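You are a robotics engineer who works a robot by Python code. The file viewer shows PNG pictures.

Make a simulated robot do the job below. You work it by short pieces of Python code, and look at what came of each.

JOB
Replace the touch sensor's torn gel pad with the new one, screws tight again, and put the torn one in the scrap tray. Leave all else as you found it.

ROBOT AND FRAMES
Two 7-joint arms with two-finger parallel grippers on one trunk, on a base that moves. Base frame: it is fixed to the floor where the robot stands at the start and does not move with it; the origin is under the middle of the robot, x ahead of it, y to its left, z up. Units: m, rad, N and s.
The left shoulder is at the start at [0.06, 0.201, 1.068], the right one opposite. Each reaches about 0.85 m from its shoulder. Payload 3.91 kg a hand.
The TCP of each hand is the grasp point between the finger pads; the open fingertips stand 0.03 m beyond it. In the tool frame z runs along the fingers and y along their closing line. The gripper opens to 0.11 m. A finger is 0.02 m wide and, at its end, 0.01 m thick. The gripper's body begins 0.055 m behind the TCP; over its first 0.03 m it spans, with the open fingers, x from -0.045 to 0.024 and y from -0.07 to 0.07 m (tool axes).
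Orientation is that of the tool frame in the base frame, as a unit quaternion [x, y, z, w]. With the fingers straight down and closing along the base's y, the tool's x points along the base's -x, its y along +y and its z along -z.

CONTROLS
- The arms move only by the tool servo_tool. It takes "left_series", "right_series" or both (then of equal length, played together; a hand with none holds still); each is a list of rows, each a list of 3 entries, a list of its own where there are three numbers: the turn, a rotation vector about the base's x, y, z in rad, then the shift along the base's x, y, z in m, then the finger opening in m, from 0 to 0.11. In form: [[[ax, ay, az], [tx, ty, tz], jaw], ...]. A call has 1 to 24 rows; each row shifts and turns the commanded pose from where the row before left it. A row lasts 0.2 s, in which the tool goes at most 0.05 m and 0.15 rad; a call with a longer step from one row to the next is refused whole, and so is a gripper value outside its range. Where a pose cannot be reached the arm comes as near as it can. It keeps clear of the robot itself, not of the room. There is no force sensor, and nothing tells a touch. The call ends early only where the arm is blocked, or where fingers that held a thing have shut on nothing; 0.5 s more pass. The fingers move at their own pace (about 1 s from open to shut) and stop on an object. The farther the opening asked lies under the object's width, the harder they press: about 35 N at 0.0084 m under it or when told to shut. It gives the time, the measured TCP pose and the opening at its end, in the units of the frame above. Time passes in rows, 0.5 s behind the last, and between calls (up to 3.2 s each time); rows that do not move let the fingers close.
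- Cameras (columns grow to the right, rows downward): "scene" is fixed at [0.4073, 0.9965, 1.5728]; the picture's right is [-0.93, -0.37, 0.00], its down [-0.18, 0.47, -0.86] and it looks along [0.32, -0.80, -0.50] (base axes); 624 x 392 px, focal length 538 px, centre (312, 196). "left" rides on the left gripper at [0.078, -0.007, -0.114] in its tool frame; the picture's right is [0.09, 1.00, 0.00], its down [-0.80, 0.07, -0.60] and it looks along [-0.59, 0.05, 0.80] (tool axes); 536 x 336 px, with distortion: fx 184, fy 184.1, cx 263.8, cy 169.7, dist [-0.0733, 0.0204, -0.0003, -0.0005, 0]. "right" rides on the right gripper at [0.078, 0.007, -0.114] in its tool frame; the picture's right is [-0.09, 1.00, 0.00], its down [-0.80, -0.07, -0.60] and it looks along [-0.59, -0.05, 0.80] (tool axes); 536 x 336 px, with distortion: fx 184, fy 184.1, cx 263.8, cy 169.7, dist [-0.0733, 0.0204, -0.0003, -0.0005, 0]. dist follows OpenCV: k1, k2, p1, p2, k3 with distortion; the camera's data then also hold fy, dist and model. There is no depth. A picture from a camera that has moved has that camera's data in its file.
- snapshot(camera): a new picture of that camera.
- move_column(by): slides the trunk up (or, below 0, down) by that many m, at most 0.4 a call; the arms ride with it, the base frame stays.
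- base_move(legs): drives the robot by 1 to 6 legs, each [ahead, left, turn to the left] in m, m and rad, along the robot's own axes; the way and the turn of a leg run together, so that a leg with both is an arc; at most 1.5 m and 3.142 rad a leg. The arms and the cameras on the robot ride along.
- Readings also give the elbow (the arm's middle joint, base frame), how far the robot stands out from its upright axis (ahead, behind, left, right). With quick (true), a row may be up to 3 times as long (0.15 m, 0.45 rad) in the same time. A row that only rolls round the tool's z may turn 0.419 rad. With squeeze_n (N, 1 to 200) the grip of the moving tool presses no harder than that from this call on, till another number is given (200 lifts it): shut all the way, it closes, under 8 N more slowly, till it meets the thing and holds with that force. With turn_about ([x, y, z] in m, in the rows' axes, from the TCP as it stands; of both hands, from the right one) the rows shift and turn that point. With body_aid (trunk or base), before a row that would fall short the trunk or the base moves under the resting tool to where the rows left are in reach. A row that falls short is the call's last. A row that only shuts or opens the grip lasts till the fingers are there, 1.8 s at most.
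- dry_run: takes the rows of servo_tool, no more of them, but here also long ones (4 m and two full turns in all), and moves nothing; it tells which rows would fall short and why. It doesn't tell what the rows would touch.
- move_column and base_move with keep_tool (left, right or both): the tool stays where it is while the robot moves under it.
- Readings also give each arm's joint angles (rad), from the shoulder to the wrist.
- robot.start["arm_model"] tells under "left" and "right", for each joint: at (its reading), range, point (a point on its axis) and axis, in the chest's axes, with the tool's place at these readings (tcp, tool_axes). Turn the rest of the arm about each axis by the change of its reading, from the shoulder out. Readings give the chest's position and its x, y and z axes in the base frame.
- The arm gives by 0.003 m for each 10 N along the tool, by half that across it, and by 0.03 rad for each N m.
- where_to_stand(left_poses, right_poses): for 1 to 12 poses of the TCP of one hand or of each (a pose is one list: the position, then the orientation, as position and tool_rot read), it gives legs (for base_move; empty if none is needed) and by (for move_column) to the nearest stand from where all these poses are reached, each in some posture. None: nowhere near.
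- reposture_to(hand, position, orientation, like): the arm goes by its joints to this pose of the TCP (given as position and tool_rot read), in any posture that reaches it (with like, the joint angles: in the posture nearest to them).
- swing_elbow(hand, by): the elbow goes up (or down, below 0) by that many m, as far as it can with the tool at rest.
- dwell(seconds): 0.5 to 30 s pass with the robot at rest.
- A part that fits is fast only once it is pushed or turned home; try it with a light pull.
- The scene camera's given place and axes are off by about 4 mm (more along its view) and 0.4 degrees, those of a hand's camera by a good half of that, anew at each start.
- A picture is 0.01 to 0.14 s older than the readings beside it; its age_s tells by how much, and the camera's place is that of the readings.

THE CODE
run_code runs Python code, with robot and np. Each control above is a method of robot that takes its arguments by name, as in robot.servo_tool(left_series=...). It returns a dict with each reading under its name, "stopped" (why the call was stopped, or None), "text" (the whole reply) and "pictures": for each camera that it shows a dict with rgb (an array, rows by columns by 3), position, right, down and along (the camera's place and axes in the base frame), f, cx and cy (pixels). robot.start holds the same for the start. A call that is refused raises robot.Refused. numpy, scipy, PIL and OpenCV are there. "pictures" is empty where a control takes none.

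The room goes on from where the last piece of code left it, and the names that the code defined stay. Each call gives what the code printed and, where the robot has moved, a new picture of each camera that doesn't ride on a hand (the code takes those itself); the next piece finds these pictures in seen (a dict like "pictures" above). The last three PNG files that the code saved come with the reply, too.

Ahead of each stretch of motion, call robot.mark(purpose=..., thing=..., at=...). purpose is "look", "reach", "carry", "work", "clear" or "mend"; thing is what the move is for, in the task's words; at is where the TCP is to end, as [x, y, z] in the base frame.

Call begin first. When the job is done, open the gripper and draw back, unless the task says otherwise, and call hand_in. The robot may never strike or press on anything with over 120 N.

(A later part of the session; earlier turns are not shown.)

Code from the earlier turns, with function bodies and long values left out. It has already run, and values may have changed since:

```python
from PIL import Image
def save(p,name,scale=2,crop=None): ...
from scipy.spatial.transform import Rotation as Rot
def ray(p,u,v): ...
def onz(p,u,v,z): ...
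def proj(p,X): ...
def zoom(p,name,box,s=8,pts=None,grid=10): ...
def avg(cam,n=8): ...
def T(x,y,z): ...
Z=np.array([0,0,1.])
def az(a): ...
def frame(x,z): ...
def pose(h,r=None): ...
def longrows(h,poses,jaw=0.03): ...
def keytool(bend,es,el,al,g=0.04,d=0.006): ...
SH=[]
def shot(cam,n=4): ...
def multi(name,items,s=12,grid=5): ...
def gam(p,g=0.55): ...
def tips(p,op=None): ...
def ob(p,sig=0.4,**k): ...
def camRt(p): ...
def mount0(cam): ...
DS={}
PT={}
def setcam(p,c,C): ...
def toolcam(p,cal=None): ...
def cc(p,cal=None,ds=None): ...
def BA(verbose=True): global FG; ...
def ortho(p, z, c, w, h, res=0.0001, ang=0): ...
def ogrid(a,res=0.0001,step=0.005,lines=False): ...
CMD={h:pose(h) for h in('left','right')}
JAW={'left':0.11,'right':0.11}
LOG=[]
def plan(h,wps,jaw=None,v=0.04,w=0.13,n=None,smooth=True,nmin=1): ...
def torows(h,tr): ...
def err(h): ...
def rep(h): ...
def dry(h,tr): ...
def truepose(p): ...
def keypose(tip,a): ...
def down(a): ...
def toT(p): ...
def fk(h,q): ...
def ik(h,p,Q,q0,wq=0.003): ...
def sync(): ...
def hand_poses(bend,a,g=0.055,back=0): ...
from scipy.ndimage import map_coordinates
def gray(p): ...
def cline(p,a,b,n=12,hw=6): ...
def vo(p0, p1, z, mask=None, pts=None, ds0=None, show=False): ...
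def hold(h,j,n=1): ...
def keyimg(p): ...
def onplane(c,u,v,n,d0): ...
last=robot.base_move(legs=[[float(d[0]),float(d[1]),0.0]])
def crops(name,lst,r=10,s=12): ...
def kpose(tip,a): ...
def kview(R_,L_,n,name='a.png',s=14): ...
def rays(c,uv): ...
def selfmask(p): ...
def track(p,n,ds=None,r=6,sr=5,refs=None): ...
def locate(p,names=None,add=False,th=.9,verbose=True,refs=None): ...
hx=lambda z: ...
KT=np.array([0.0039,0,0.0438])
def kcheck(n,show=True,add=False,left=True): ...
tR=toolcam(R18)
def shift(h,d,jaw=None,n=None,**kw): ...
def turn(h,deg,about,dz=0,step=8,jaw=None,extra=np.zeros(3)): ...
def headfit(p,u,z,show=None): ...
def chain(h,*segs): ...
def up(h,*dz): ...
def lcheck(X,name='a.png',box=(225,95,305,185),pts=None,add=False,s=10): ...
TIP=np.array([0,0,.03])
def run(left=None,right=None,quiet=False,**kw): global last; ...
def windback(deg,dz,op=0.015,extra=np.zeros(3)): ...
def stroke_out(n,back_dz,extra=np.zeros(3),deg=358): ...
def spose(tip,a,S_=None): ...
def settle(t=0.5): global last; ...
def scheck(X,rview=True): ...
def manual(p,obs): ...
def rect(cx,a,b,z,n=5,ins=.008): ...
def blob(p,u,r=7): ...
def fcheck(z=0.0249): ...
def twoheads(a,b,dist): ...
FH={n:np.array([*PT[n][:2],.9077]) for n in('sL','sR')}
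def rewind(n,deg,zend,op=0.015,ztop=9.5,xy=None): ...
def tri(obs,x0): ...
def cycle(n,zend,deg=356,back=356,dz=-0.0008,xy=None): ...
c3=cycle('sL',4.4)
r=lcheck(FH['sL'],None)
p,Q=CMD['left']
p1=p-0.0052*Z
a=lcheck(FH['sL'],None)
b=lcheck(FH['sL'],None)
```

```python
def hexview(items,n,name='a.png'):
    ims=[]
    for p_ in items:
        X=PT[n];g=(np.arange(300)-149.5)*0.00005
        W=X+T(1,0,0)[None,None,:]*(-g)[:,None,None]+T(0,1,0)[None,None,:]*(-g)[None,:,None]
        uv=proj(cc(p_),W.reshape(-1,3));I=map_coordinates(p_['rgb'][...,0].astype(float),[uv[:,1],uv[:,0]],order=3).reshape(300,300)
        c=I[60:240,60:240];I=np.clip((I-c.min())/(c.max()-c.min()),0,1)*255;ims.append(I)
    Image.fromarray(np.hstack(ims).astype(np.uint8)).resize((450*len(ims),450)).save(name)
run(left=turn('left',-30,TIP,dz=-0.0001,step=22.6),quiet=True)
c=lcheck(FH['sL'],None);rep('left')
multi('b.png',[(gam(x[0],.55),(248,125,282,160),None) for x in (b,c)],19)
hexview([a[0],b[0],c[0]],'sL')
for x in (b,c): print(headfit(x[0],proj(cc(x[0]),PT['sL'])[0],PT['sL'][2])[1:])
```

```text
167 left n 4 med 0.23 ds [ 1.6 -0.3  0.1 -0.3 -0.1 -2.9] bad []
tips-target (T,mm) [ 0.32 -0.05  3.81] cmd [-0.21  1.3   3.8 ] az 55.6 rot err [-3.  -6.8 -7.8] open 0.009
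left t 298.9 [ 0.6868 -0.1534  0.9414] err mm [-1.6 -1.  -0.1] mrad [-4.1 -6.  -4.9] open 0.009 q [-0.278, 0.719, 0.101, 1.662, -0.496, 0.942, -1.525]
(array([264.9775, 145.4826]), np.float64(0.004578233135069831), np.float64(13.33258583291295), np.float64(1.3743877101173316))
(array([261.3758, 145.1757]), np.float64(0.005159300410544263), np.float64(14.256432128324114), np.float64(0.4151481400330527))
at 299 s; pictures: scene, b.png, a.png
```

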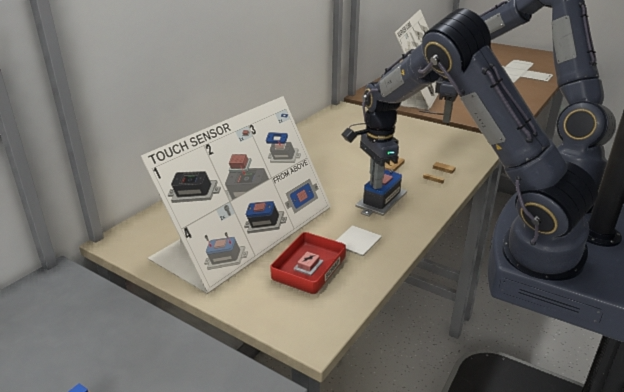

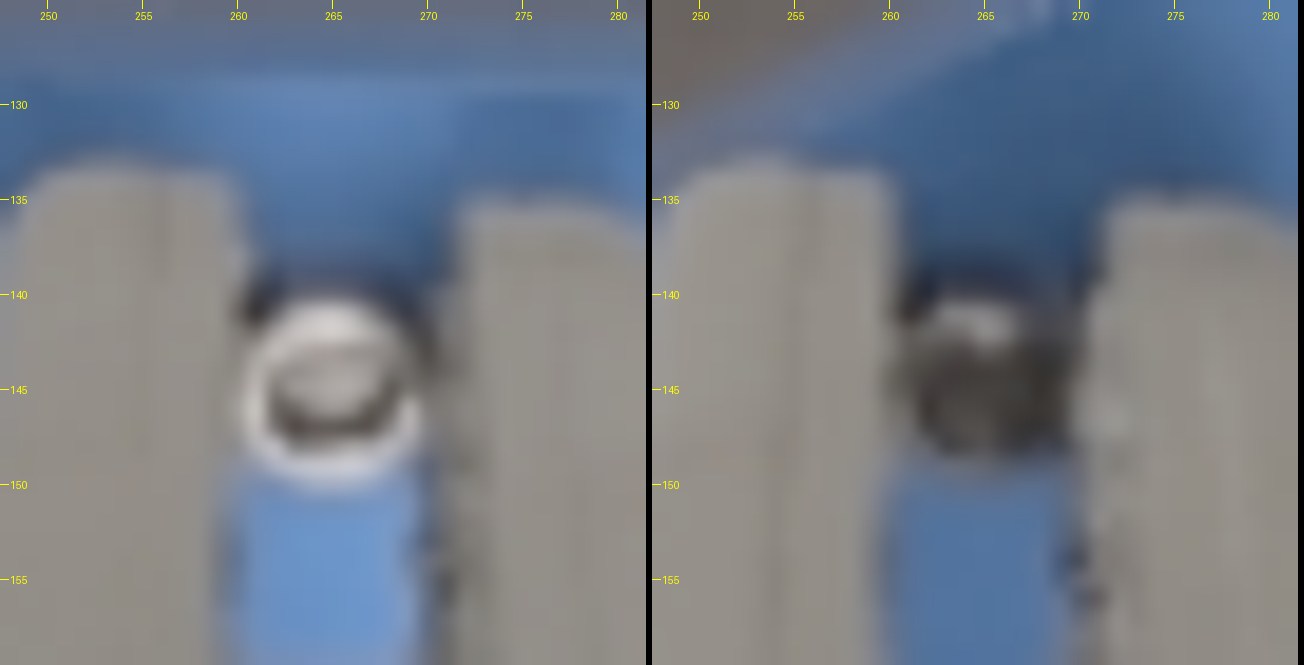

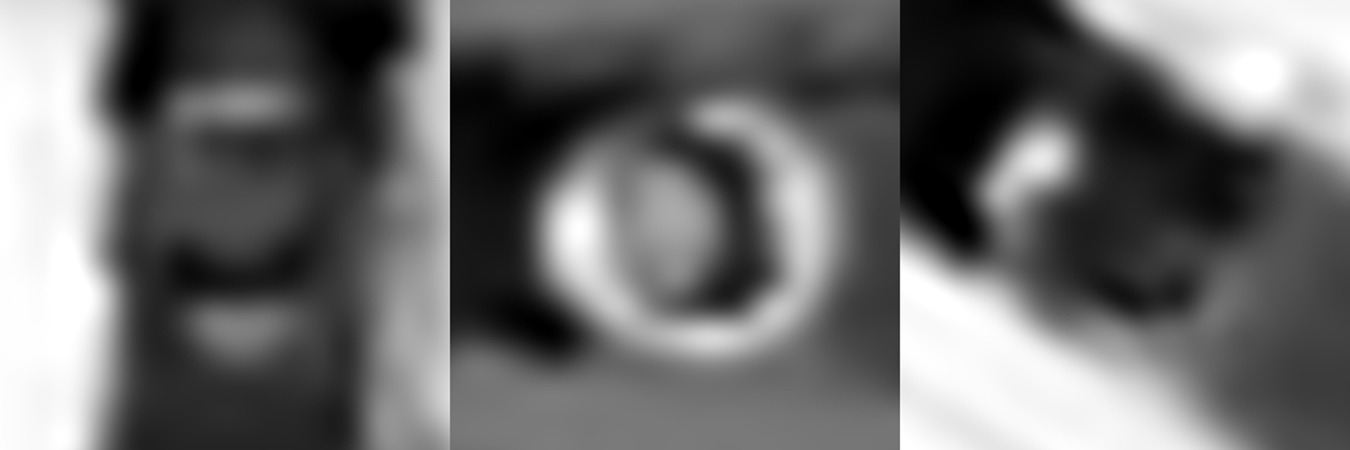

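```python
def hop(n,a1,z=10.5,xy=(-0.8,1.5),op=0.015,N=4):
    p,Q=CMD['left'];a0=np.degrees(np.arctan2(*toT(Q.apply([1,0,0]))[1::-1]));a0=a0%360 if a0<-20 else a0
    pe=FH[n]+T(xy[0]/1000,xy[1]/1000,0.03+z/1000);ps=p.copy();ps[2]=pe[2]+0.005
    tr=hold('left',op)+[(ps,down(a0+8),op)]
    for i,f in enumerate((0.15,0.5,0.85,1.0)):
        q=ps+(pe-ps)*f;q[2]=ps[2]+0.002 if i<2 else (ps[2] if i==2 else pe[2]);tr.append((q,down(a0+8*(i+2)),op))
    a2=a0+40;M=int(np.ceil((a1-a2)/22.6))
    return tr+[(pe,down(x),op) for x in np.linspace(a2,a1,M+1)[1:]]
run(left=turn('left',-60,TIP,dz=-0.0001,step=22.6),quiet=True)
d=lcheck(FH['sL'],None);rep('left')
tr=hop('sR',90)
robot.mark(purpose='reach',thing='right screw',at=list(map(float,FH['sR']+0.033*Z)))
run(left=tr)
e_=lcheck(FH['sR'],None)
hexview([a[0],b[0],e_[0]],'sL');print(headfit(e_[0],proj(cc(e_[0]),PT['sL'])[0],PT['sL'][2])[1:])
multi('b.png',[(gam(x[0],.55),(248,125,282,160),None) for x in (a,d)],19)
```

```text
168 left n 8 med 0.25 ds [ 1.  -0.7  1.3 -0.7 -1.3 -2.4] bad ['r2NL']
tips-target (T,mm) [ 0.41 -0.17  3.68] cmd [-0.21  1.3   3.7 ] az 355.7 rot err [-2.4 -1.5 -5.5] open 0.009
left t 299.9 [ 0.6876 -0.1532  0.9401] err mm [-0.8 -0.8 -1.3] mrad [-2.   0.3 -3.1] open 0.009 q [-0.108, 0.749, 0.342, 1.655, -0.665, 1.021, -2.454]
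left t 302.7 [ 0.6708 -0.2369  0.9471] err mm [ 1.  -0.7 -1.1] mrad [ 1.  -4.4  3.1] open 0.0148 q [-0.529, 0.834, -0.017, 1.524, -0.353, 0.988, -0.871]
Traceback (most recent call last):
  File "code58", line 15, in lcheck
    L_=shot('left',6);t,Q=locate(L_,add=add);tip=t+Q.apply([0,0,.03])
                          ~~~~~~^^^^^^^^^^^^
  File "code41", line 52, in locate
    s=least_squares(f,np.zeros(6),x_scale=1e-3,loss='soft_l1',f_scale=1.5);DS[p['id']]=s.x;e=s.fun[6:].reshape(-1,2)*.25
  File "code41", line 51, in <lambda>
    f=lambda x:np.concatenate([x[:3]/SP/1.5,x[3:]/SR,(proj(cc(p,ds=x),X)-U).ravel()/.25])
                                                      ~~~~^^^^^^^^^^^^^^
  File "code2", line 14, in proj
    X=np.atleast_2d(X)-np.array(p['position'])
      ~~~~~~~~~~~~~~~~^~~~~~~~~~~~~~~~~~~~~~~~
ValueError: operands could not be broadcast together with shapes (1,0) (3,)
at 303 s; pictures: scene
```

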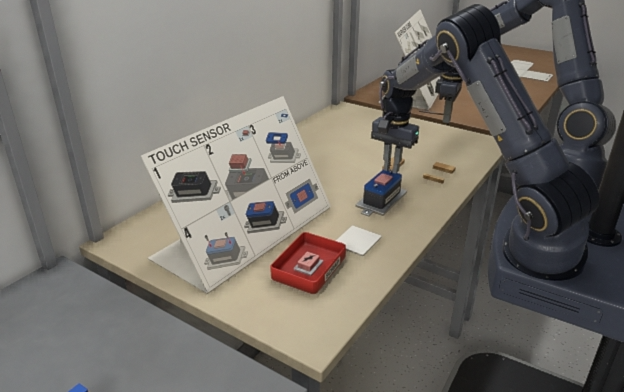

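```python
_locate=locate
def locate(p,*a,**k):
    try: return _locate(p,*a,**k)
    except ValueError:
        DS[p['id']]=np.zeros(6);print(p['id'],'no features');return truepose(p)
E_=shot('left',12);locate(E_)
hexview([a[0],b[0],E_],'sL');print(headfit(E_,proj(cc(E_),PT['sL'])[0],PT['sL'][2])[1:])
multi('b.png',[(gam(x[0],.55),(248,125,282,160),None) for x in (a,d)],19)
save(E_,'c.png',2)
```

```text
170 no features
(array([278.0253,  29.8613]), np.float64(0.0044522514300567645), np.float64(37.73250021349698), np.float64(8.277193676901375))
at 303 s; pictures: a.png, b.png, c.png
```

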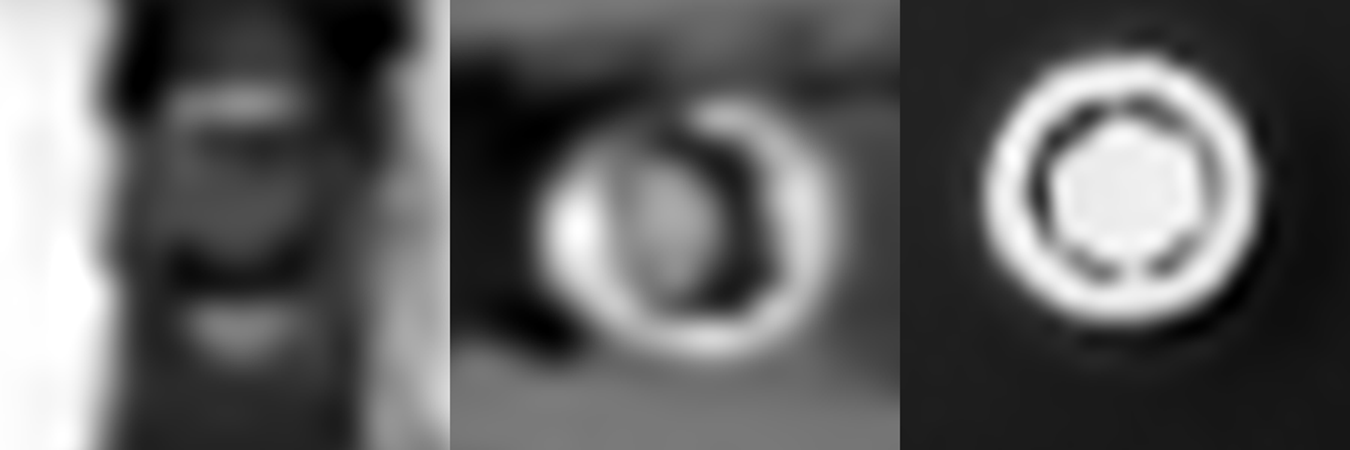

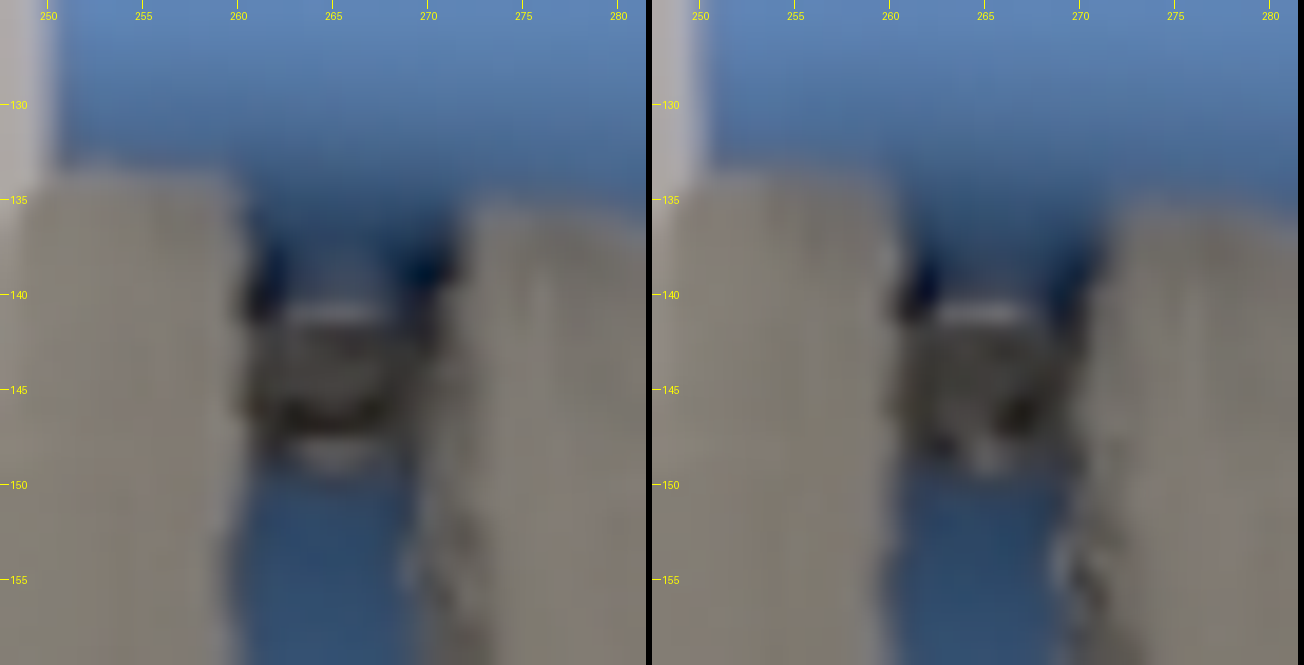

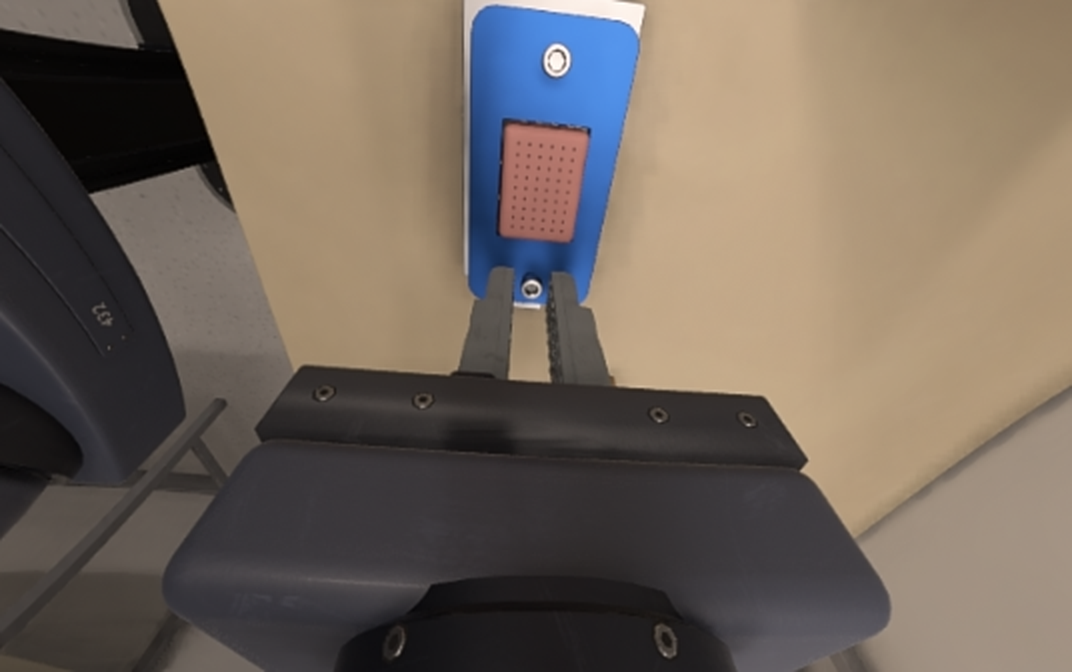

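```python
def rewind(n,deg,zend,op=0.015,ztop=9.5,xy=None):
    p,Q=CMD['left'];c=p+Q.apply(TIP)
    c1=c.copy() if xy is None else FH[n]+T(xy[0]/1000,xy[1]/1000,0)
    N=int(np.ceil((abs(deg)-20)/22.6));tr=hold('left',op) if JAW['left']!=op else []
    angs=[8]+list(np.linspace(8,deg-12,N+1)[1:])+[deg-4,deg];zs=[ztop]*(N+1)+[(ztop+zend)/2,zend]
    for a,z in zip(angs,zs):
        Qn=Rot.from_euler('z',a,degrees=True)*Q;ci=c1.copy();ci[2]=FH[n][2]+z/1000
        tr.append((ci-Qn.apply(TIP),Qn,op))
    return tr
robot.mark(purpose='work',thing='right screw',at=list(map(float,FH['sR']+0.033*Z)))
r2=cycle('sR',4.4,back=266,dz=-0.001)
if r2[1] is not None:
    r3=cycle('sR',4.2,dz=-0.001)
    multi('b.png',[(gam(x[0],.55),(248,125,282,160),proj(cc(x[0]),np.array([FH['sR'],PT['sR']]))) for x in r2],19)
```

```text
171 left n 6 med 0.09 ds [ 1.9 -1.4 -0.3 -0.  -0.3 -0.6] bad []
tips-target (T,mm) [0.04 0.11 3.98] cmd [-0.8  1.5  4.4] az 355.8 rot err [-2.  -0.4 -3.8] open 0.0148
172 left n 7 med 0.19 ds [ 2.5 -0.2  0.  -0.  -0.9  1.1] bad []
tips-target (T,mm) [-0.05 -0.33  3.23] cmd [-0.8  1.5  3.4] az 359.4 rot err [ -7.6  -3.7 -11.3] open 0.009
left t 310.3 [ 0.6676 -0.2377  0.9409] err mm [-2.2 -1.5 -0.2] mrad [ -8.2  -1.2 -12.4] open 0.009 q [-0.298, 0.867, 0.321, 1.534, -0.632, 1.051, -2.265]
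173 left n 6 med 0.08 ds [ 1.4 -1.6  0.9  0.1 -0.  -1.9] bad []
tips-target (T,mm) [ 0.6  -0.32  3.73] cmd [-0.8  1.5  4.2] az 355.8 rot err [-0.3  6.  -3.1] open 0.015
174 left n 7 med 0.18 ds [ 1.5 -0.6 -0.5 -1.5 -1.   0.3] bad []
tips-target (T,mm) [ 0.07 -0.33  2.47] cmd [-0.8  1.5  3.2] az 359.6 rot err [-5.2 -1.7 -6.2] open 0.0087
left t 319.7 [ 0.6687 -0.2374  0.9407] err mm [-1.1 -1.2 -0.2] mrad [-4.   0.4 -6.5] open 0.0087 q [-0.295, 0.871, 0.328, 1.532, -0.639, 1.056, -2.253]
at 320 s; pictures: scene, a.png, b.png
```

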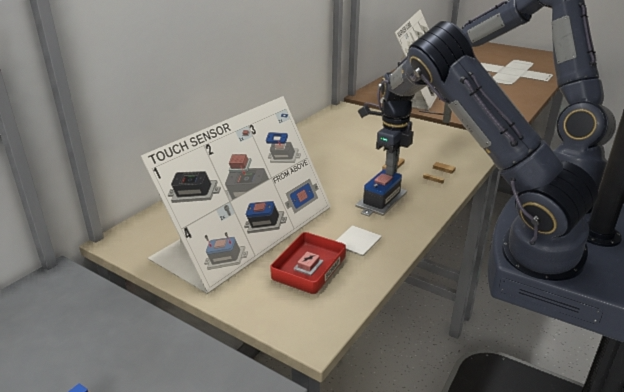

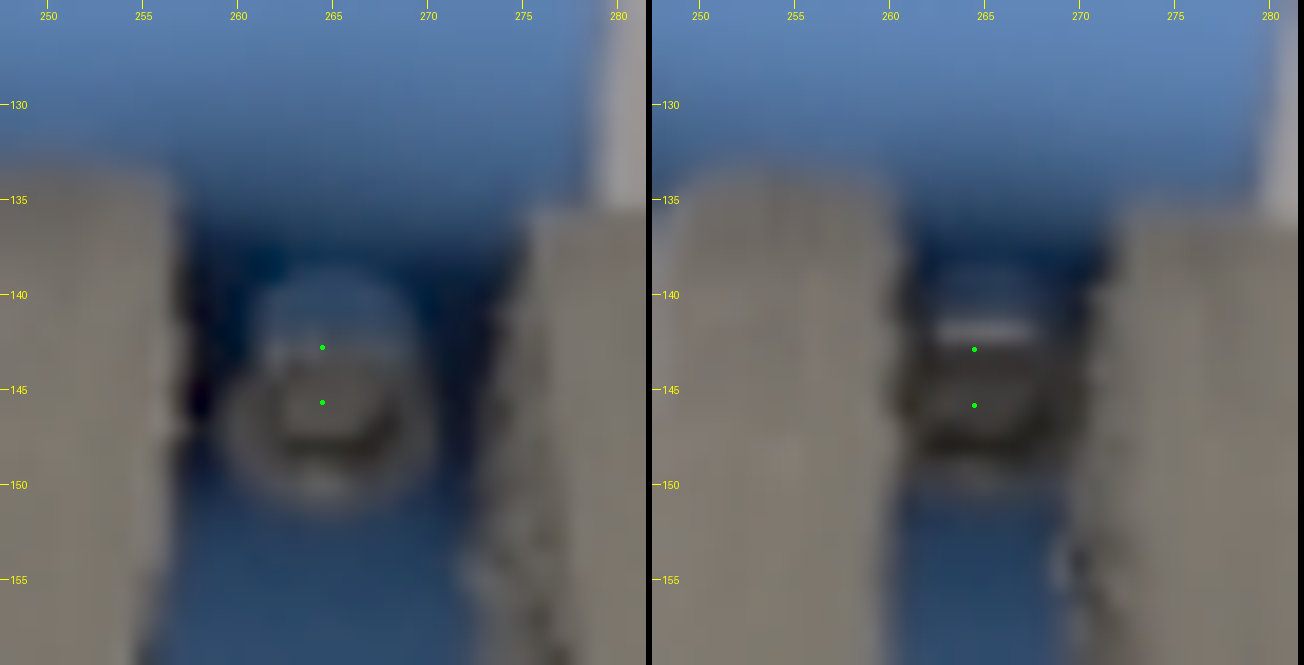

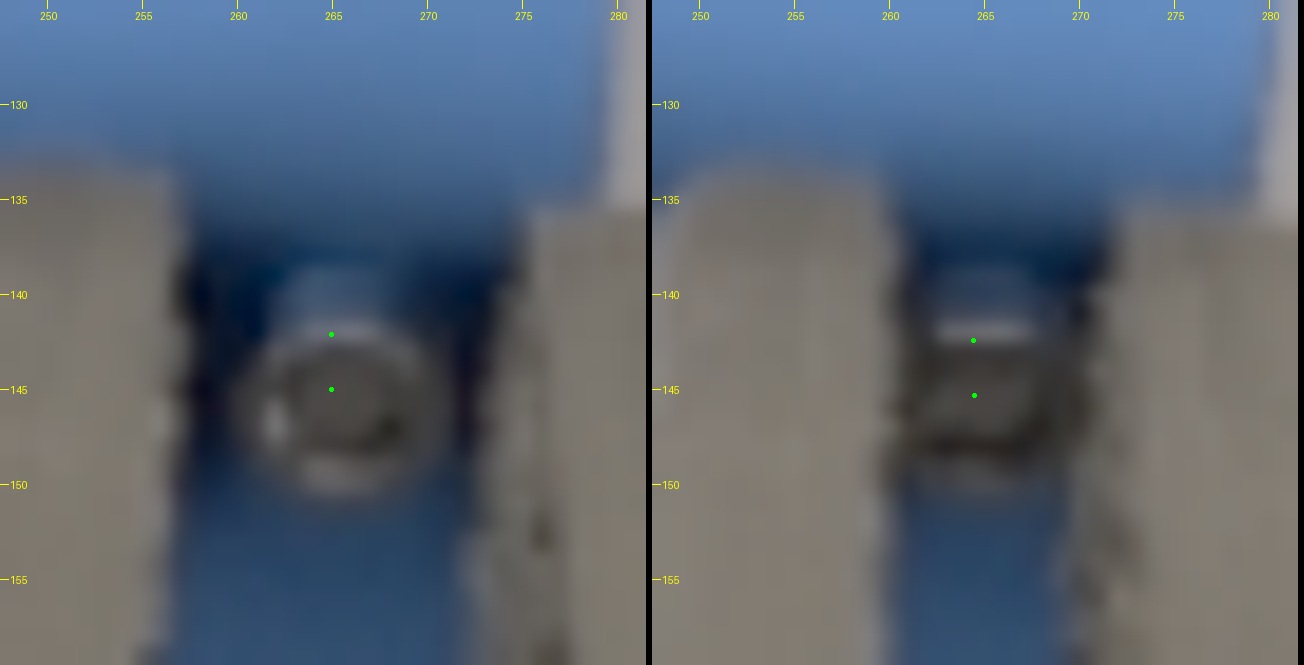

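```python
r4=cycle('sR',3.4,deg=280,back=360,dz=-0.0005)
if r4[1] is not None: hexview([b[0],r4[0][0],r4[1][0]],'sR','b.png')
```

```text
175 left n 7 med 0.15 ds [ 1.7 -0.5 -0.5  0.5 -1.1 -1.9] bad []
tips-target (T,mm) [-0.13 -0.62  2.55] cmd [-0.8  1.5  3.4] az 359.9 rot err [-9.5 -0.  -2.4] open 0.0148
176 no features
tips-target (T,mm) [-1.15 -0.74  2.1 ] cmd [-0.8  1.5  2.9] az 79.4 rot err [ -4.1 -10.   -9.7] open 0.0091
left t 328.4 [ 0.6687 -0.2381  0.9398] err mm [-1.1 -1.9 -0.8] mrad [-6.1 -8.9 -9.7] open 0.0091 q [-0.557, 0.845, -0.063, 1.538, -0.321, 0.946, -1.077]
at 328 s; pictures: scene, a.png, b.png
```

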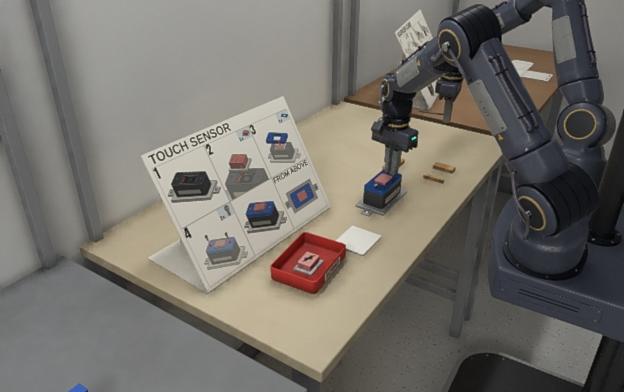

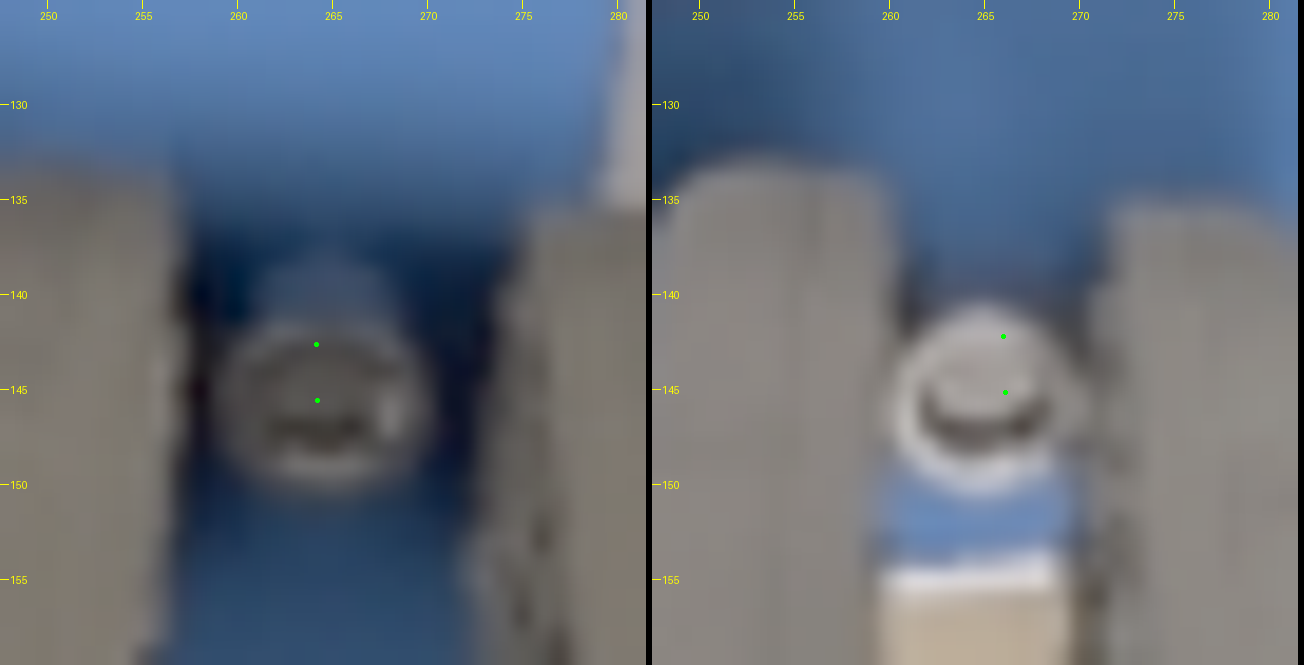

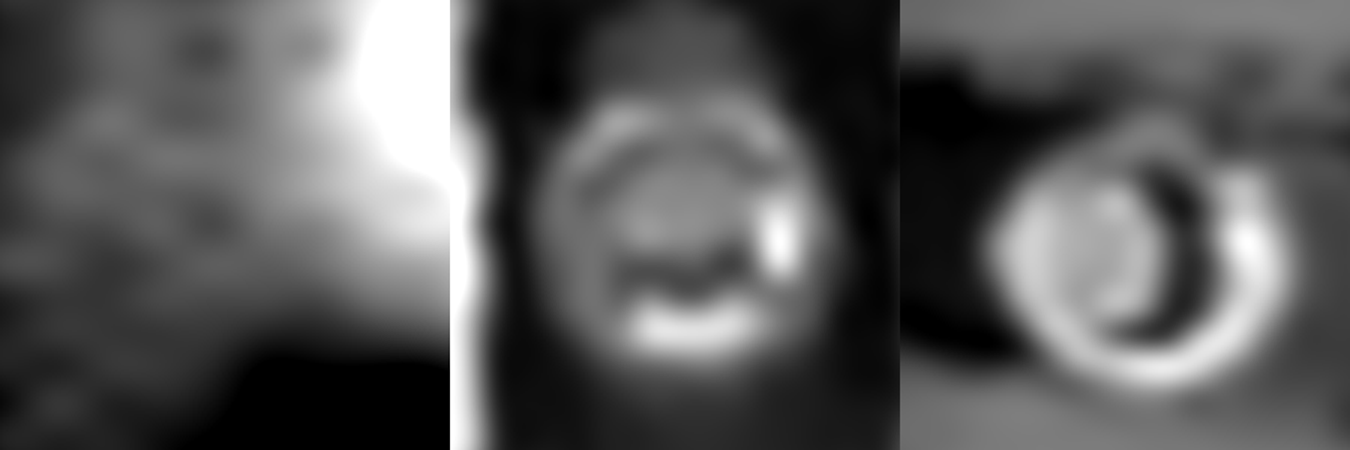

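```python
def azof(Q): return np.degrees(np.arctan2(*toT(Q.apply([1,0,0]))[1::-1]))%360
for c_,l in LOG:
    tip=c_['right'][0]+c_['right'][1].apply(KT)
    for n in ('sL','sR'):
        if np.linalg.norm(tip-PT[n])<0.03:
            Qm=Rot.from_quat(l['right_tool_rot']);tm=np.array(l['right_position'])+Qm.apply(KT)
            print(l['t'],n,'cmd',(toT(tip-PT[n])*1000).round(1),'meas',(toT(tm-PT[n])*1000).round(1),'az %.1f %.2f'%(azof(c_['right'][1]),azof(Qm)),l['right_opening'])
```

```text
68.8 sL cmd [1.5 0.1 2.8] meas [2.3 2.3 1.9] az 180.0 179.86 0.0046
69.7 sL cmd [0.3 0.  0.4] meas [-0.6 -1.1  1.2] az 180.0 179.86 0.0046
70.7 sL cmd [ 0.9  1.2 -0.7] meas [ 1.  -0.7 -0.4] az 180.0 179.86 0.0046
71.6 sL cmd [ 1.1  1.8 -3.2] meas [ 1.   1.3 -3.8] az 180.0 179.86 0.0046
72.3 sL cmd [ 1.1  1.9 -5. ] meas [ 0.9  1.2 -3.8] az 180.0 179.98 0.0044
73.0 sL cmd [ 1.1  1.9 -5. ] meas [ 1.   1.5 -3.9] az 188.0 187.68 0.0044
73.9 sL cmd [ 1.1  1.9 -5. ] meas [ 0.5  0.4 -4.2] az 204.0 203.85 0.0044
74.8 sL cmd [ 1.1  1.9 -5. ] meas [ 0.1  0.3 -3.7] az 225.0 224.80 0.0044
76.4 sL cmd [ 1.1  1.9 -5. ] meas [-1.3  0.2 -2.6] az 270.0 270.01 0.0044
78.4 sL cmd [ 1.1  3.1 -4.6] meas [-1.6  0.2 -2.7] az 330.0 329.94 0.0044
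83.2 sR cmd [1.1 1.9 2. ] meas [-1.1  0.3  2.7] az 180.0 180.33 0.0044
84.0 sR cmd [2.7 2.  0.2] meas [ 1.6 -0.2  0.1] az 180.0 180.33 0.0044
85.1 sR cmd [ 1.6  2.9 -3.4] meas [-0.9 -0.5 -2.5] az 180.0 180.21 0.0044
86.1 sR cmd [ 1.6  2.9 -4.6] meas [ 1.8  0.3 -3.1] az 192.0 191.69 0.0044
89.4 sR cmd [ 1.6  2.9 -4.1] meas [-0.6 -1.5 -2.8] az 30.0 30.33 0.0044
at 328 s; pictures: none, as the robot has not moved
```

```python
W=PT['sL']+T(0.025,0.175,0.018);p,Q=CMD['left']
trL=chain('left',lambda:hold('left',0.016),lambda:[(p+0.012*Z,down(83),0.016)],
  lambda:plan('left',[(p+T(0,0.02,0.028),down(92)),(p+T(0.01,0.17,0.028),down(146)),(W,down(180))],jaw=0.03,v=0.03,w=0.14))
pe,Qe=kpose(PT['sR']+T(0.0015,0.002,0.003),188)
trR=hold('right',0,4)+plan('right',[(pe+T(0,-0.12,0.018),Qe),(pe+T(0,-0.01,0.012),Qe),(pe,Qe)],v=0.032)
trR+=[trR[-1]]
N=max(len(trL),len(trR));print(len(trL),len(trR),[round(float(np.linalg.norm(trL[min(i,len(trL)-1)][0]-trR[min(i,len(trR)-1)][0])),2) for i in range(N)])
trL+=[trL[-1]]*(N-len(trL))
print(robot.dry_run(left_series=torows('left',trL),right_series=torows('right',trR))['text'])
print([toT(x[0]+x[1].apply([.078,0,-.114])).round(3) for x in trL[::2]])
```

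```text
16 19 [0.37, 0.37, 0.38, 0.39, 0.4, 0.4, 0.39, 0.38, 0.37, 0.36, 0.35, 0.34, 0.34, 0.33, 0.32, 0.3, 0.27, 0.26, 0.26]
every row is in reach
[array([ 0.718, -0.015,  1.055]), array([ 0.709, -0.006,  1.073]), array([0.691, 0.029, 1.083]), array([0.674, 0.066, 1.083]), array([0.66 , 0.097, 1.083]), array([0.649, 0.124, 1.082]), array([0.648, 0.145, 1.065]), array([0.651, 0.164, 1.049]), array([0.652, 0.168, 1.045]), array([0.652, 0.168, 1.045])]
at 328 s; pictures: scene
```

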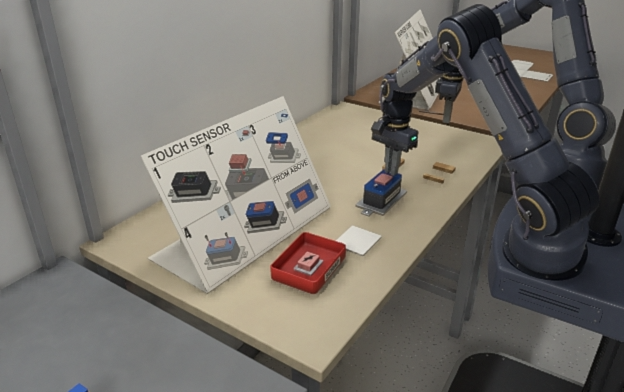

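```python
robot.mark(purpose='reach',thing='right screw, with the hex key',at=list(map(float,pe-0.006*Z)))
run(left=trL,right=trR)
L_=shot('left',6);LP=locate(L_)
k=kcheck('sR')
hexview([k[0]],'sR','b.png')
```

```text
left t 333.4 [0.7498 0.0108 0.9318] err mm [ 0.6 -1.4  0.6] mrad [-0.4 -4.  -4.5] open 0.0298 q [-0.337, 0.705, -0.543, 1.592, -0.012, 0.883, -0.129]
right t 333.4 [ 0.6758 -0.2367  0.9624] err mm [-0.2 -0.3  2.5] mrad [ 3.9 -2.1  4.3] open 0.0049 q [-0.517, 0.777, -0.075, 1.541, -0.309, 1.002, 0.55]
177 left n 6 med 0.14 ds [ 0.8  0.3  0.1 -0.2  0.6 -1.3] bad []
178 right n 9 med 0.11 ds [ 0.6  0.7  0.4 -3.9  1.  -1.5] bad []
tip-screw (T,mm) [1.84 2.5  5.88] cmd [1.5 2.  3. ] az 188.2 rot err [ 0.3 -1.1  2.9] open 0.0049
at 333 s; pictures: scene, a.png, b.png
```

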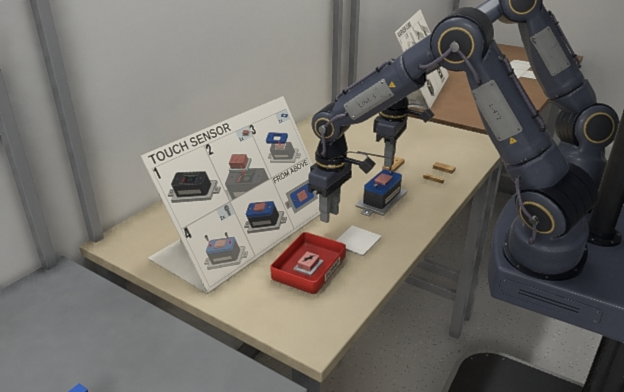

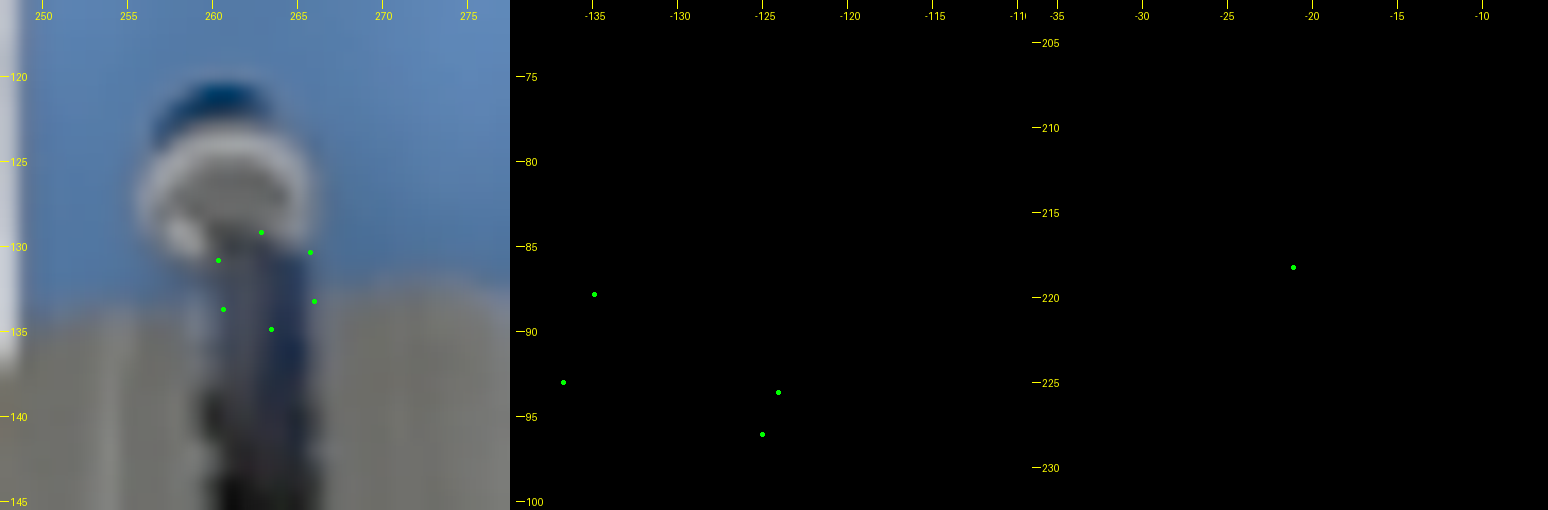

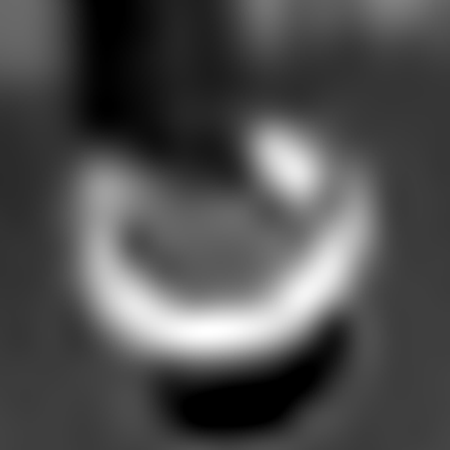

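```python
ids=[]
for p_ in SH:
    if p_['cam']=='right':
        tip=p_['R'][0]+p_['R'][1].apply(KT)
        for n in('sL','sR'):
            d_=toT(tip-PT[n])*1000
            if np.linalg.norm(d_)<120 and d_[2]>1.5: print(p_['id'],n,d_.round(1),round(azof(p_['R'][1])));ids.append((p_['id'],n))
it=[]
for i,n in ids:
    b_=proj(cc(SH[i]),PT[n])[0].round().astype(int)
    if 20<b_[0]<510 and 20<b_[1]<180: it.append((gam(SH[i],.6),(b_[0]-8,b_[1]-8,b_[0]+8,b_[1]+8),None))
multi('a.png',it[-8:],12)
print(len(it))
```

```text
9 sL [ 20.4 -27.2  37.3] 100
9 sR [20.5 58.8 37.4] 100
35 sR [-54.4  -6.8  60.9] 181
37 sL [2.3 2.3 1.9] 180
37 sR [ 2.5 88.3  2. ] 180
57 sL [ -1.2 -85.8   2.5] 180
57 sR [-1.1  0.3  2.7] 180
178 sL [  1.3 -84.2   5.4] 188
178 sR [1.4 1.9 5.5] 188
8
at 333 s; pictures: a.png
```

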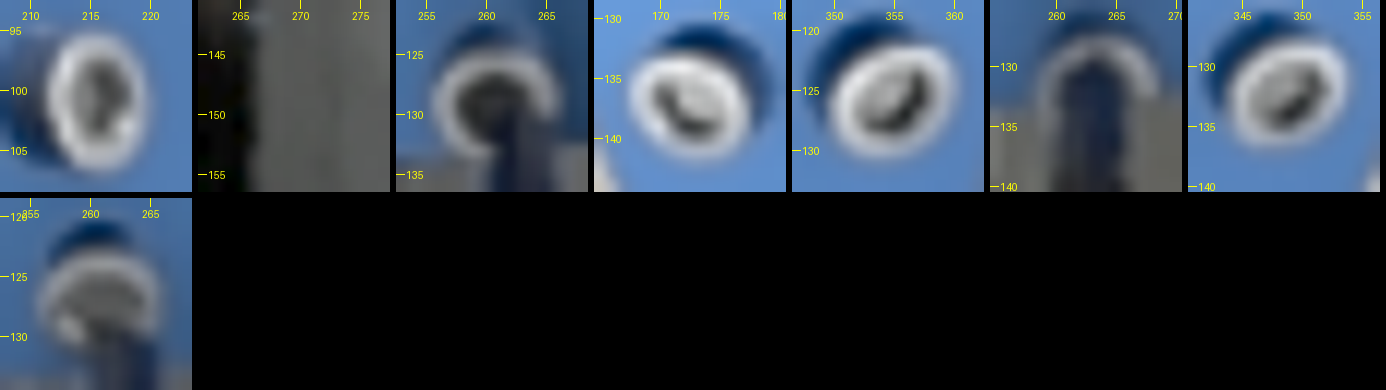

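```python
R2=shot('right',20);DS[R2['id']]=DS[178]
def hexview2(items,name='a.png'):
    ims=[]
    for p_,n in items:
        X=PT[n];g=(np.arange(300)-149.5)*0.00005
        W_=X+T(1,0,0)[None,None,:]*(-g)[:,None,None]+T(0,1,0)[None,None,:]*(-g)[None,:,None]
        uv=proj(cc(p_),W_.reshape(-1,3));I=map_coordinates(p_['rgb'][...,0].astype(float),[uv[:,1],uv[:,0]],order=3).reshape(300,300)
        c=I[60:240,60:240];I=np.clip((I-c.min())/(c.max()-c.min()),0,1)*255;ims.append(I)
    while len(ims)%4: ims.append(0*ims[0])
    Image.fromarray(np.vstack([np.hstack(ims[i:i+4]) for i in range(0,len(ims),4)]).astype(np.uint8)).save(name)
hexview2([(SH[37],'sL'),(R2,'sR'),(SH[166],'sL'),(SH[176],'sR'),(SH[57],'sL'),(R2,'sL'),(SH[176],'sL'),(SH[175],'sR')])
print(proj(cc(SH[177]),np.array([PT['sR'],PT['sL']])));save(SH[177],'b.png',2)
```

```text
[[-123.785    85.6985]
 [  41.677   105.2715]]
at 333 s; pictures: a.png, b.png
```

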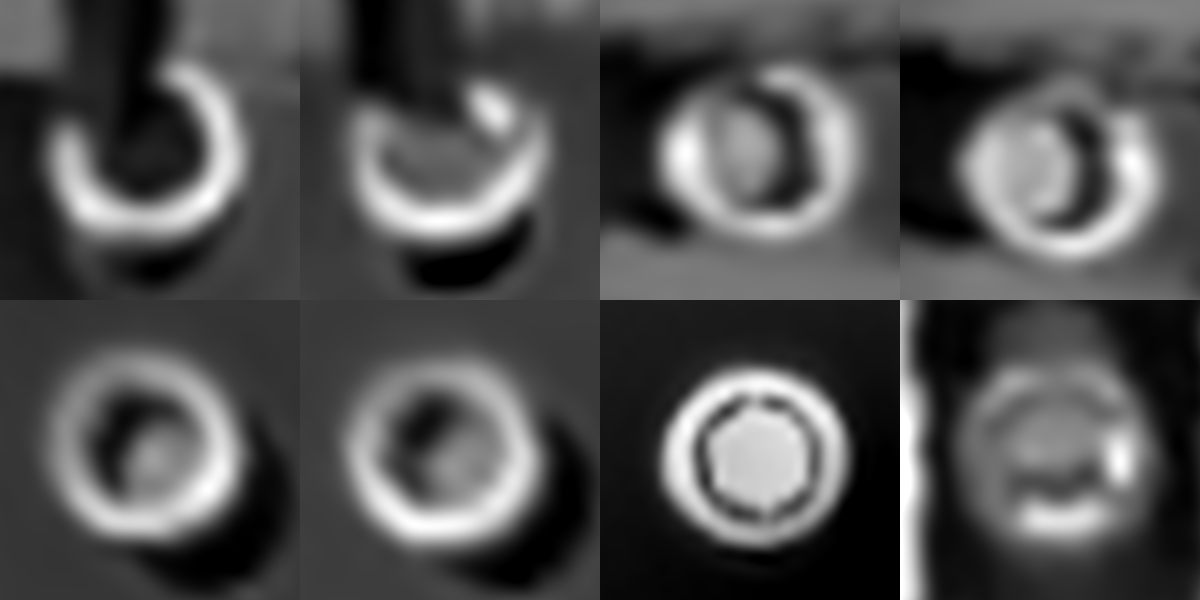

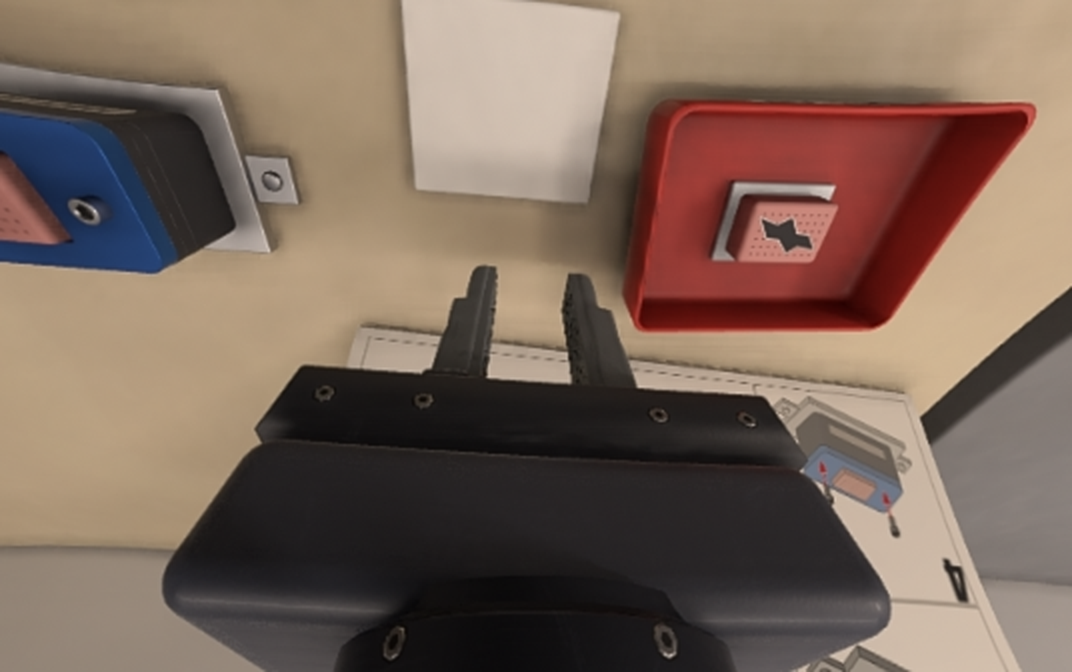

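```python
run(right=turn('right',17,KT,dz=-0.003,step=6,extra=T(-0.001,-0.001,0)),quiet=True)
def kc(n):
    k=kcheck(n,show=False);R_,L_,(t,Q)=k
    it=[(gam(R_,.5),(248,116,278,146),np.vstack([proj(tR,hx(0)),proj(cc(R_),PT[n])]))]
    if n=='sL':
        b=proj(cc(L_),PT[n])[0].round().astype(int);it.append((gam(L_,.5),(b[0]-15,b[1]-15,b[0]+15,b[1]+15),proj(cc(L_),t+Q.apply(hx(0)))))
    Qm=pose('right')[1];print('reading: tip',(toT(pose('right')[0]+Qm.apply(KT)-PT[n])*1000).round(1),'az %.2f cmd %.2f'%(azof(Qm),azof(CMD['right'][1])),'q7',last['right_joint angles'][6])
    multi('a.png',it,19);return k
k=kc('sR');hexview2([(k[0],'sR')],'b.png')
```

```text
181 right n 9 med 0.14 ds [-0.2 -0.5 -0.3 -2.1  0.3 -1.4] bad []
tip-screw (T,mm) [-1.22 -0.62  2.15] cmd [0.5 1.  0. ] az 204.9 rot err [-0.9  2.4 -1.4] open 0.0049
reading: tip [-1.2 -0.   2.5] az 205.00 cmd 205.00 q7 0.298
at 334 s; pictures: scene, a.png, b.png
```

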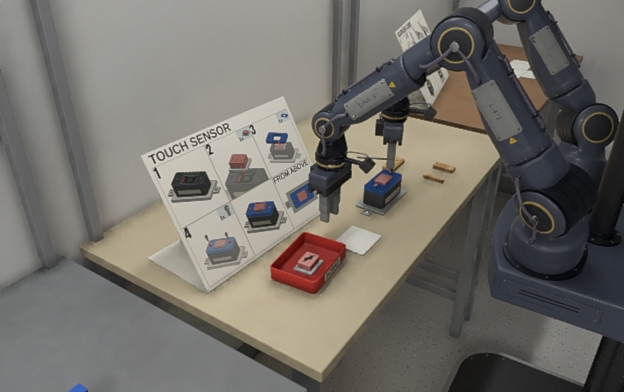

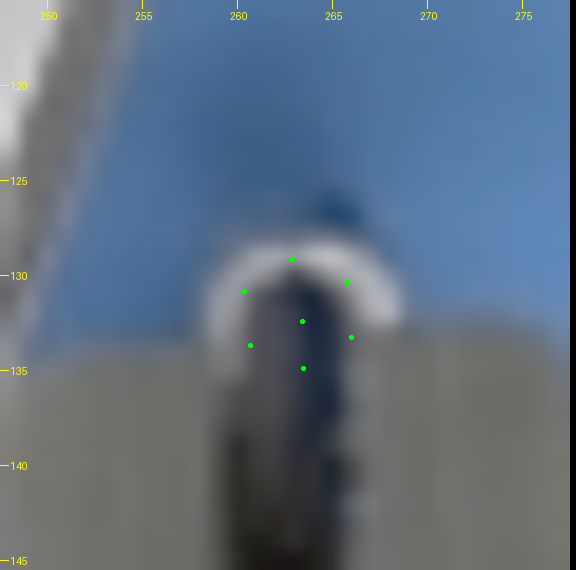

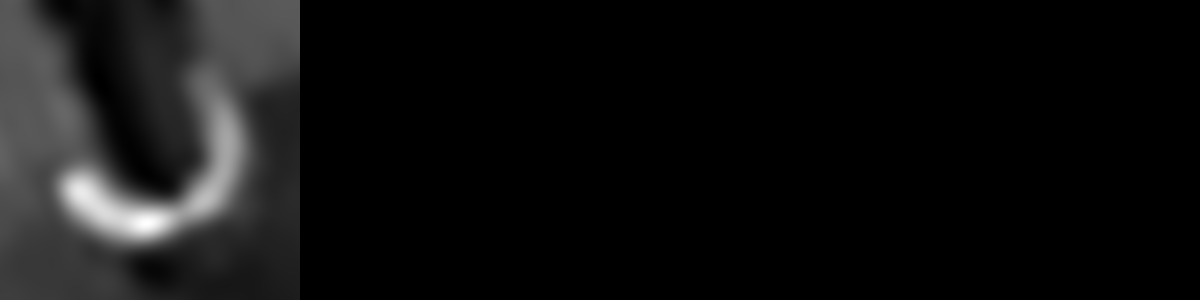

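```python
shift('right',[0.9,0.5,-1.2],n=2,quiet=True)
k=kc('sR')
```

```text
183 right n 9 med 0.16 ds [-0.1 -0.7  0.  -2.2  0.1 -1.1] bad []
tip-screw (T,mm) [ 0.18 -0.27  0.18] cmd [ 1.4  1.5 -1.2] az 204.8 rot err [-0.9  2.2 -3.1] open 0.0049
reading: tip [0.1 0.5 0.2] az 204.89 cmd 205.00 q7 0.298
at 335 s; pictures: scene, a.png
```

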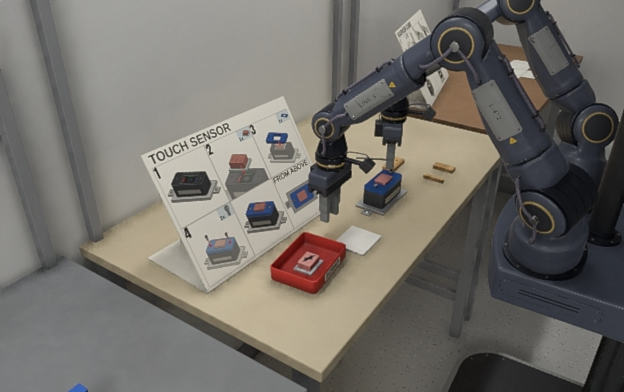

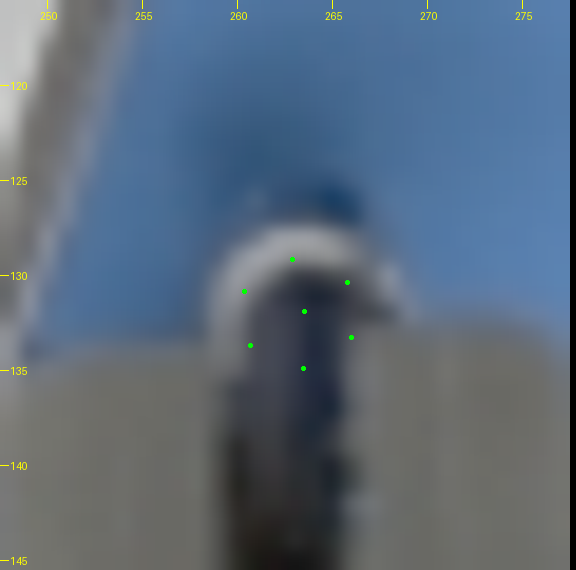

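```python
robot.mark(purpose='work',thing='right screw, with the hex key',at=list(map(float,CMD['right'][0]-0.003*Z)))
shift('right',[0,0.2,-3.2],n=3,quiet=True,squeeze_n=200)
k=kc('sR')
```

```text
185 right n 9 med 0.18 ds [-0.9  0.2 -0.5 -1.1  0.9 -0.9] bad []
tip-screw (T,mm) [ 0.06  0.27 -0.42] cmd [ 1.4  1.7 -4.4] az 204.8 rot err [ 3.2  0.1 -2.8] open 0.0044
reading: tip [1.  0.3 0.1] az 204.89 cmd 205.00 q7 0.297
at 336 s; pictures: scene, a.png
```

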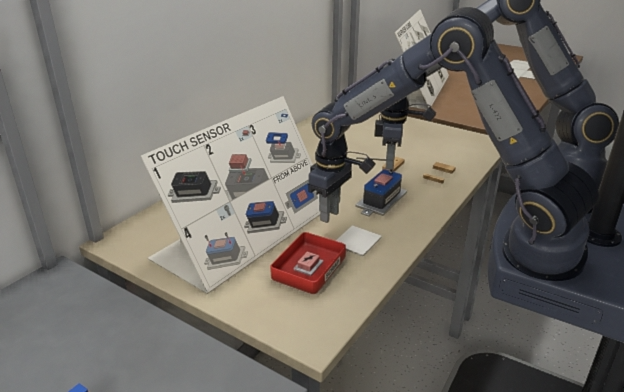

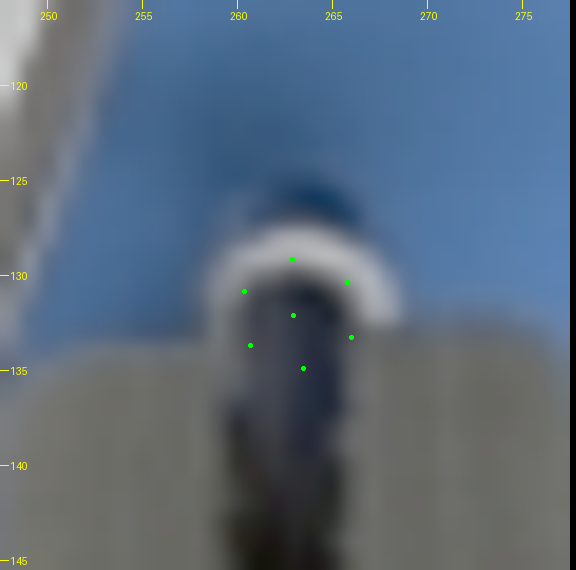

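```python
def tipz(n): return (pose('right')[0]+pose('right')[1].apply(KT)-PT[n])[2]*1000
for i in range(3):
    run(right=turn('right',-9,KT,step=5),quiet=True)
    print(round(azof(pose('right')[1]),2),round(tipz('sR'),1),last['right_opening'])
    if tipz('sR')<-1.5: break
k=kc('sR')
```

```text
196.16 -3.3 0.0044
187 right n 10 med 0.15 ds [-0.8  0.   1.  -3.9  2.4 -2. ] bad []
tip-screw (T,mm) [ 0.16  0.37 -2.29] cmd [ 1.4  1.7 -4.4] az 196.0 rot err [ 2.9 -2.9  0.8] open 0.0044
reading: tip [ 1.   0.7 -3.3] az 196.16 cmd 196.00 q7 0.431
at 337 s; pictures: scene, a.png
```

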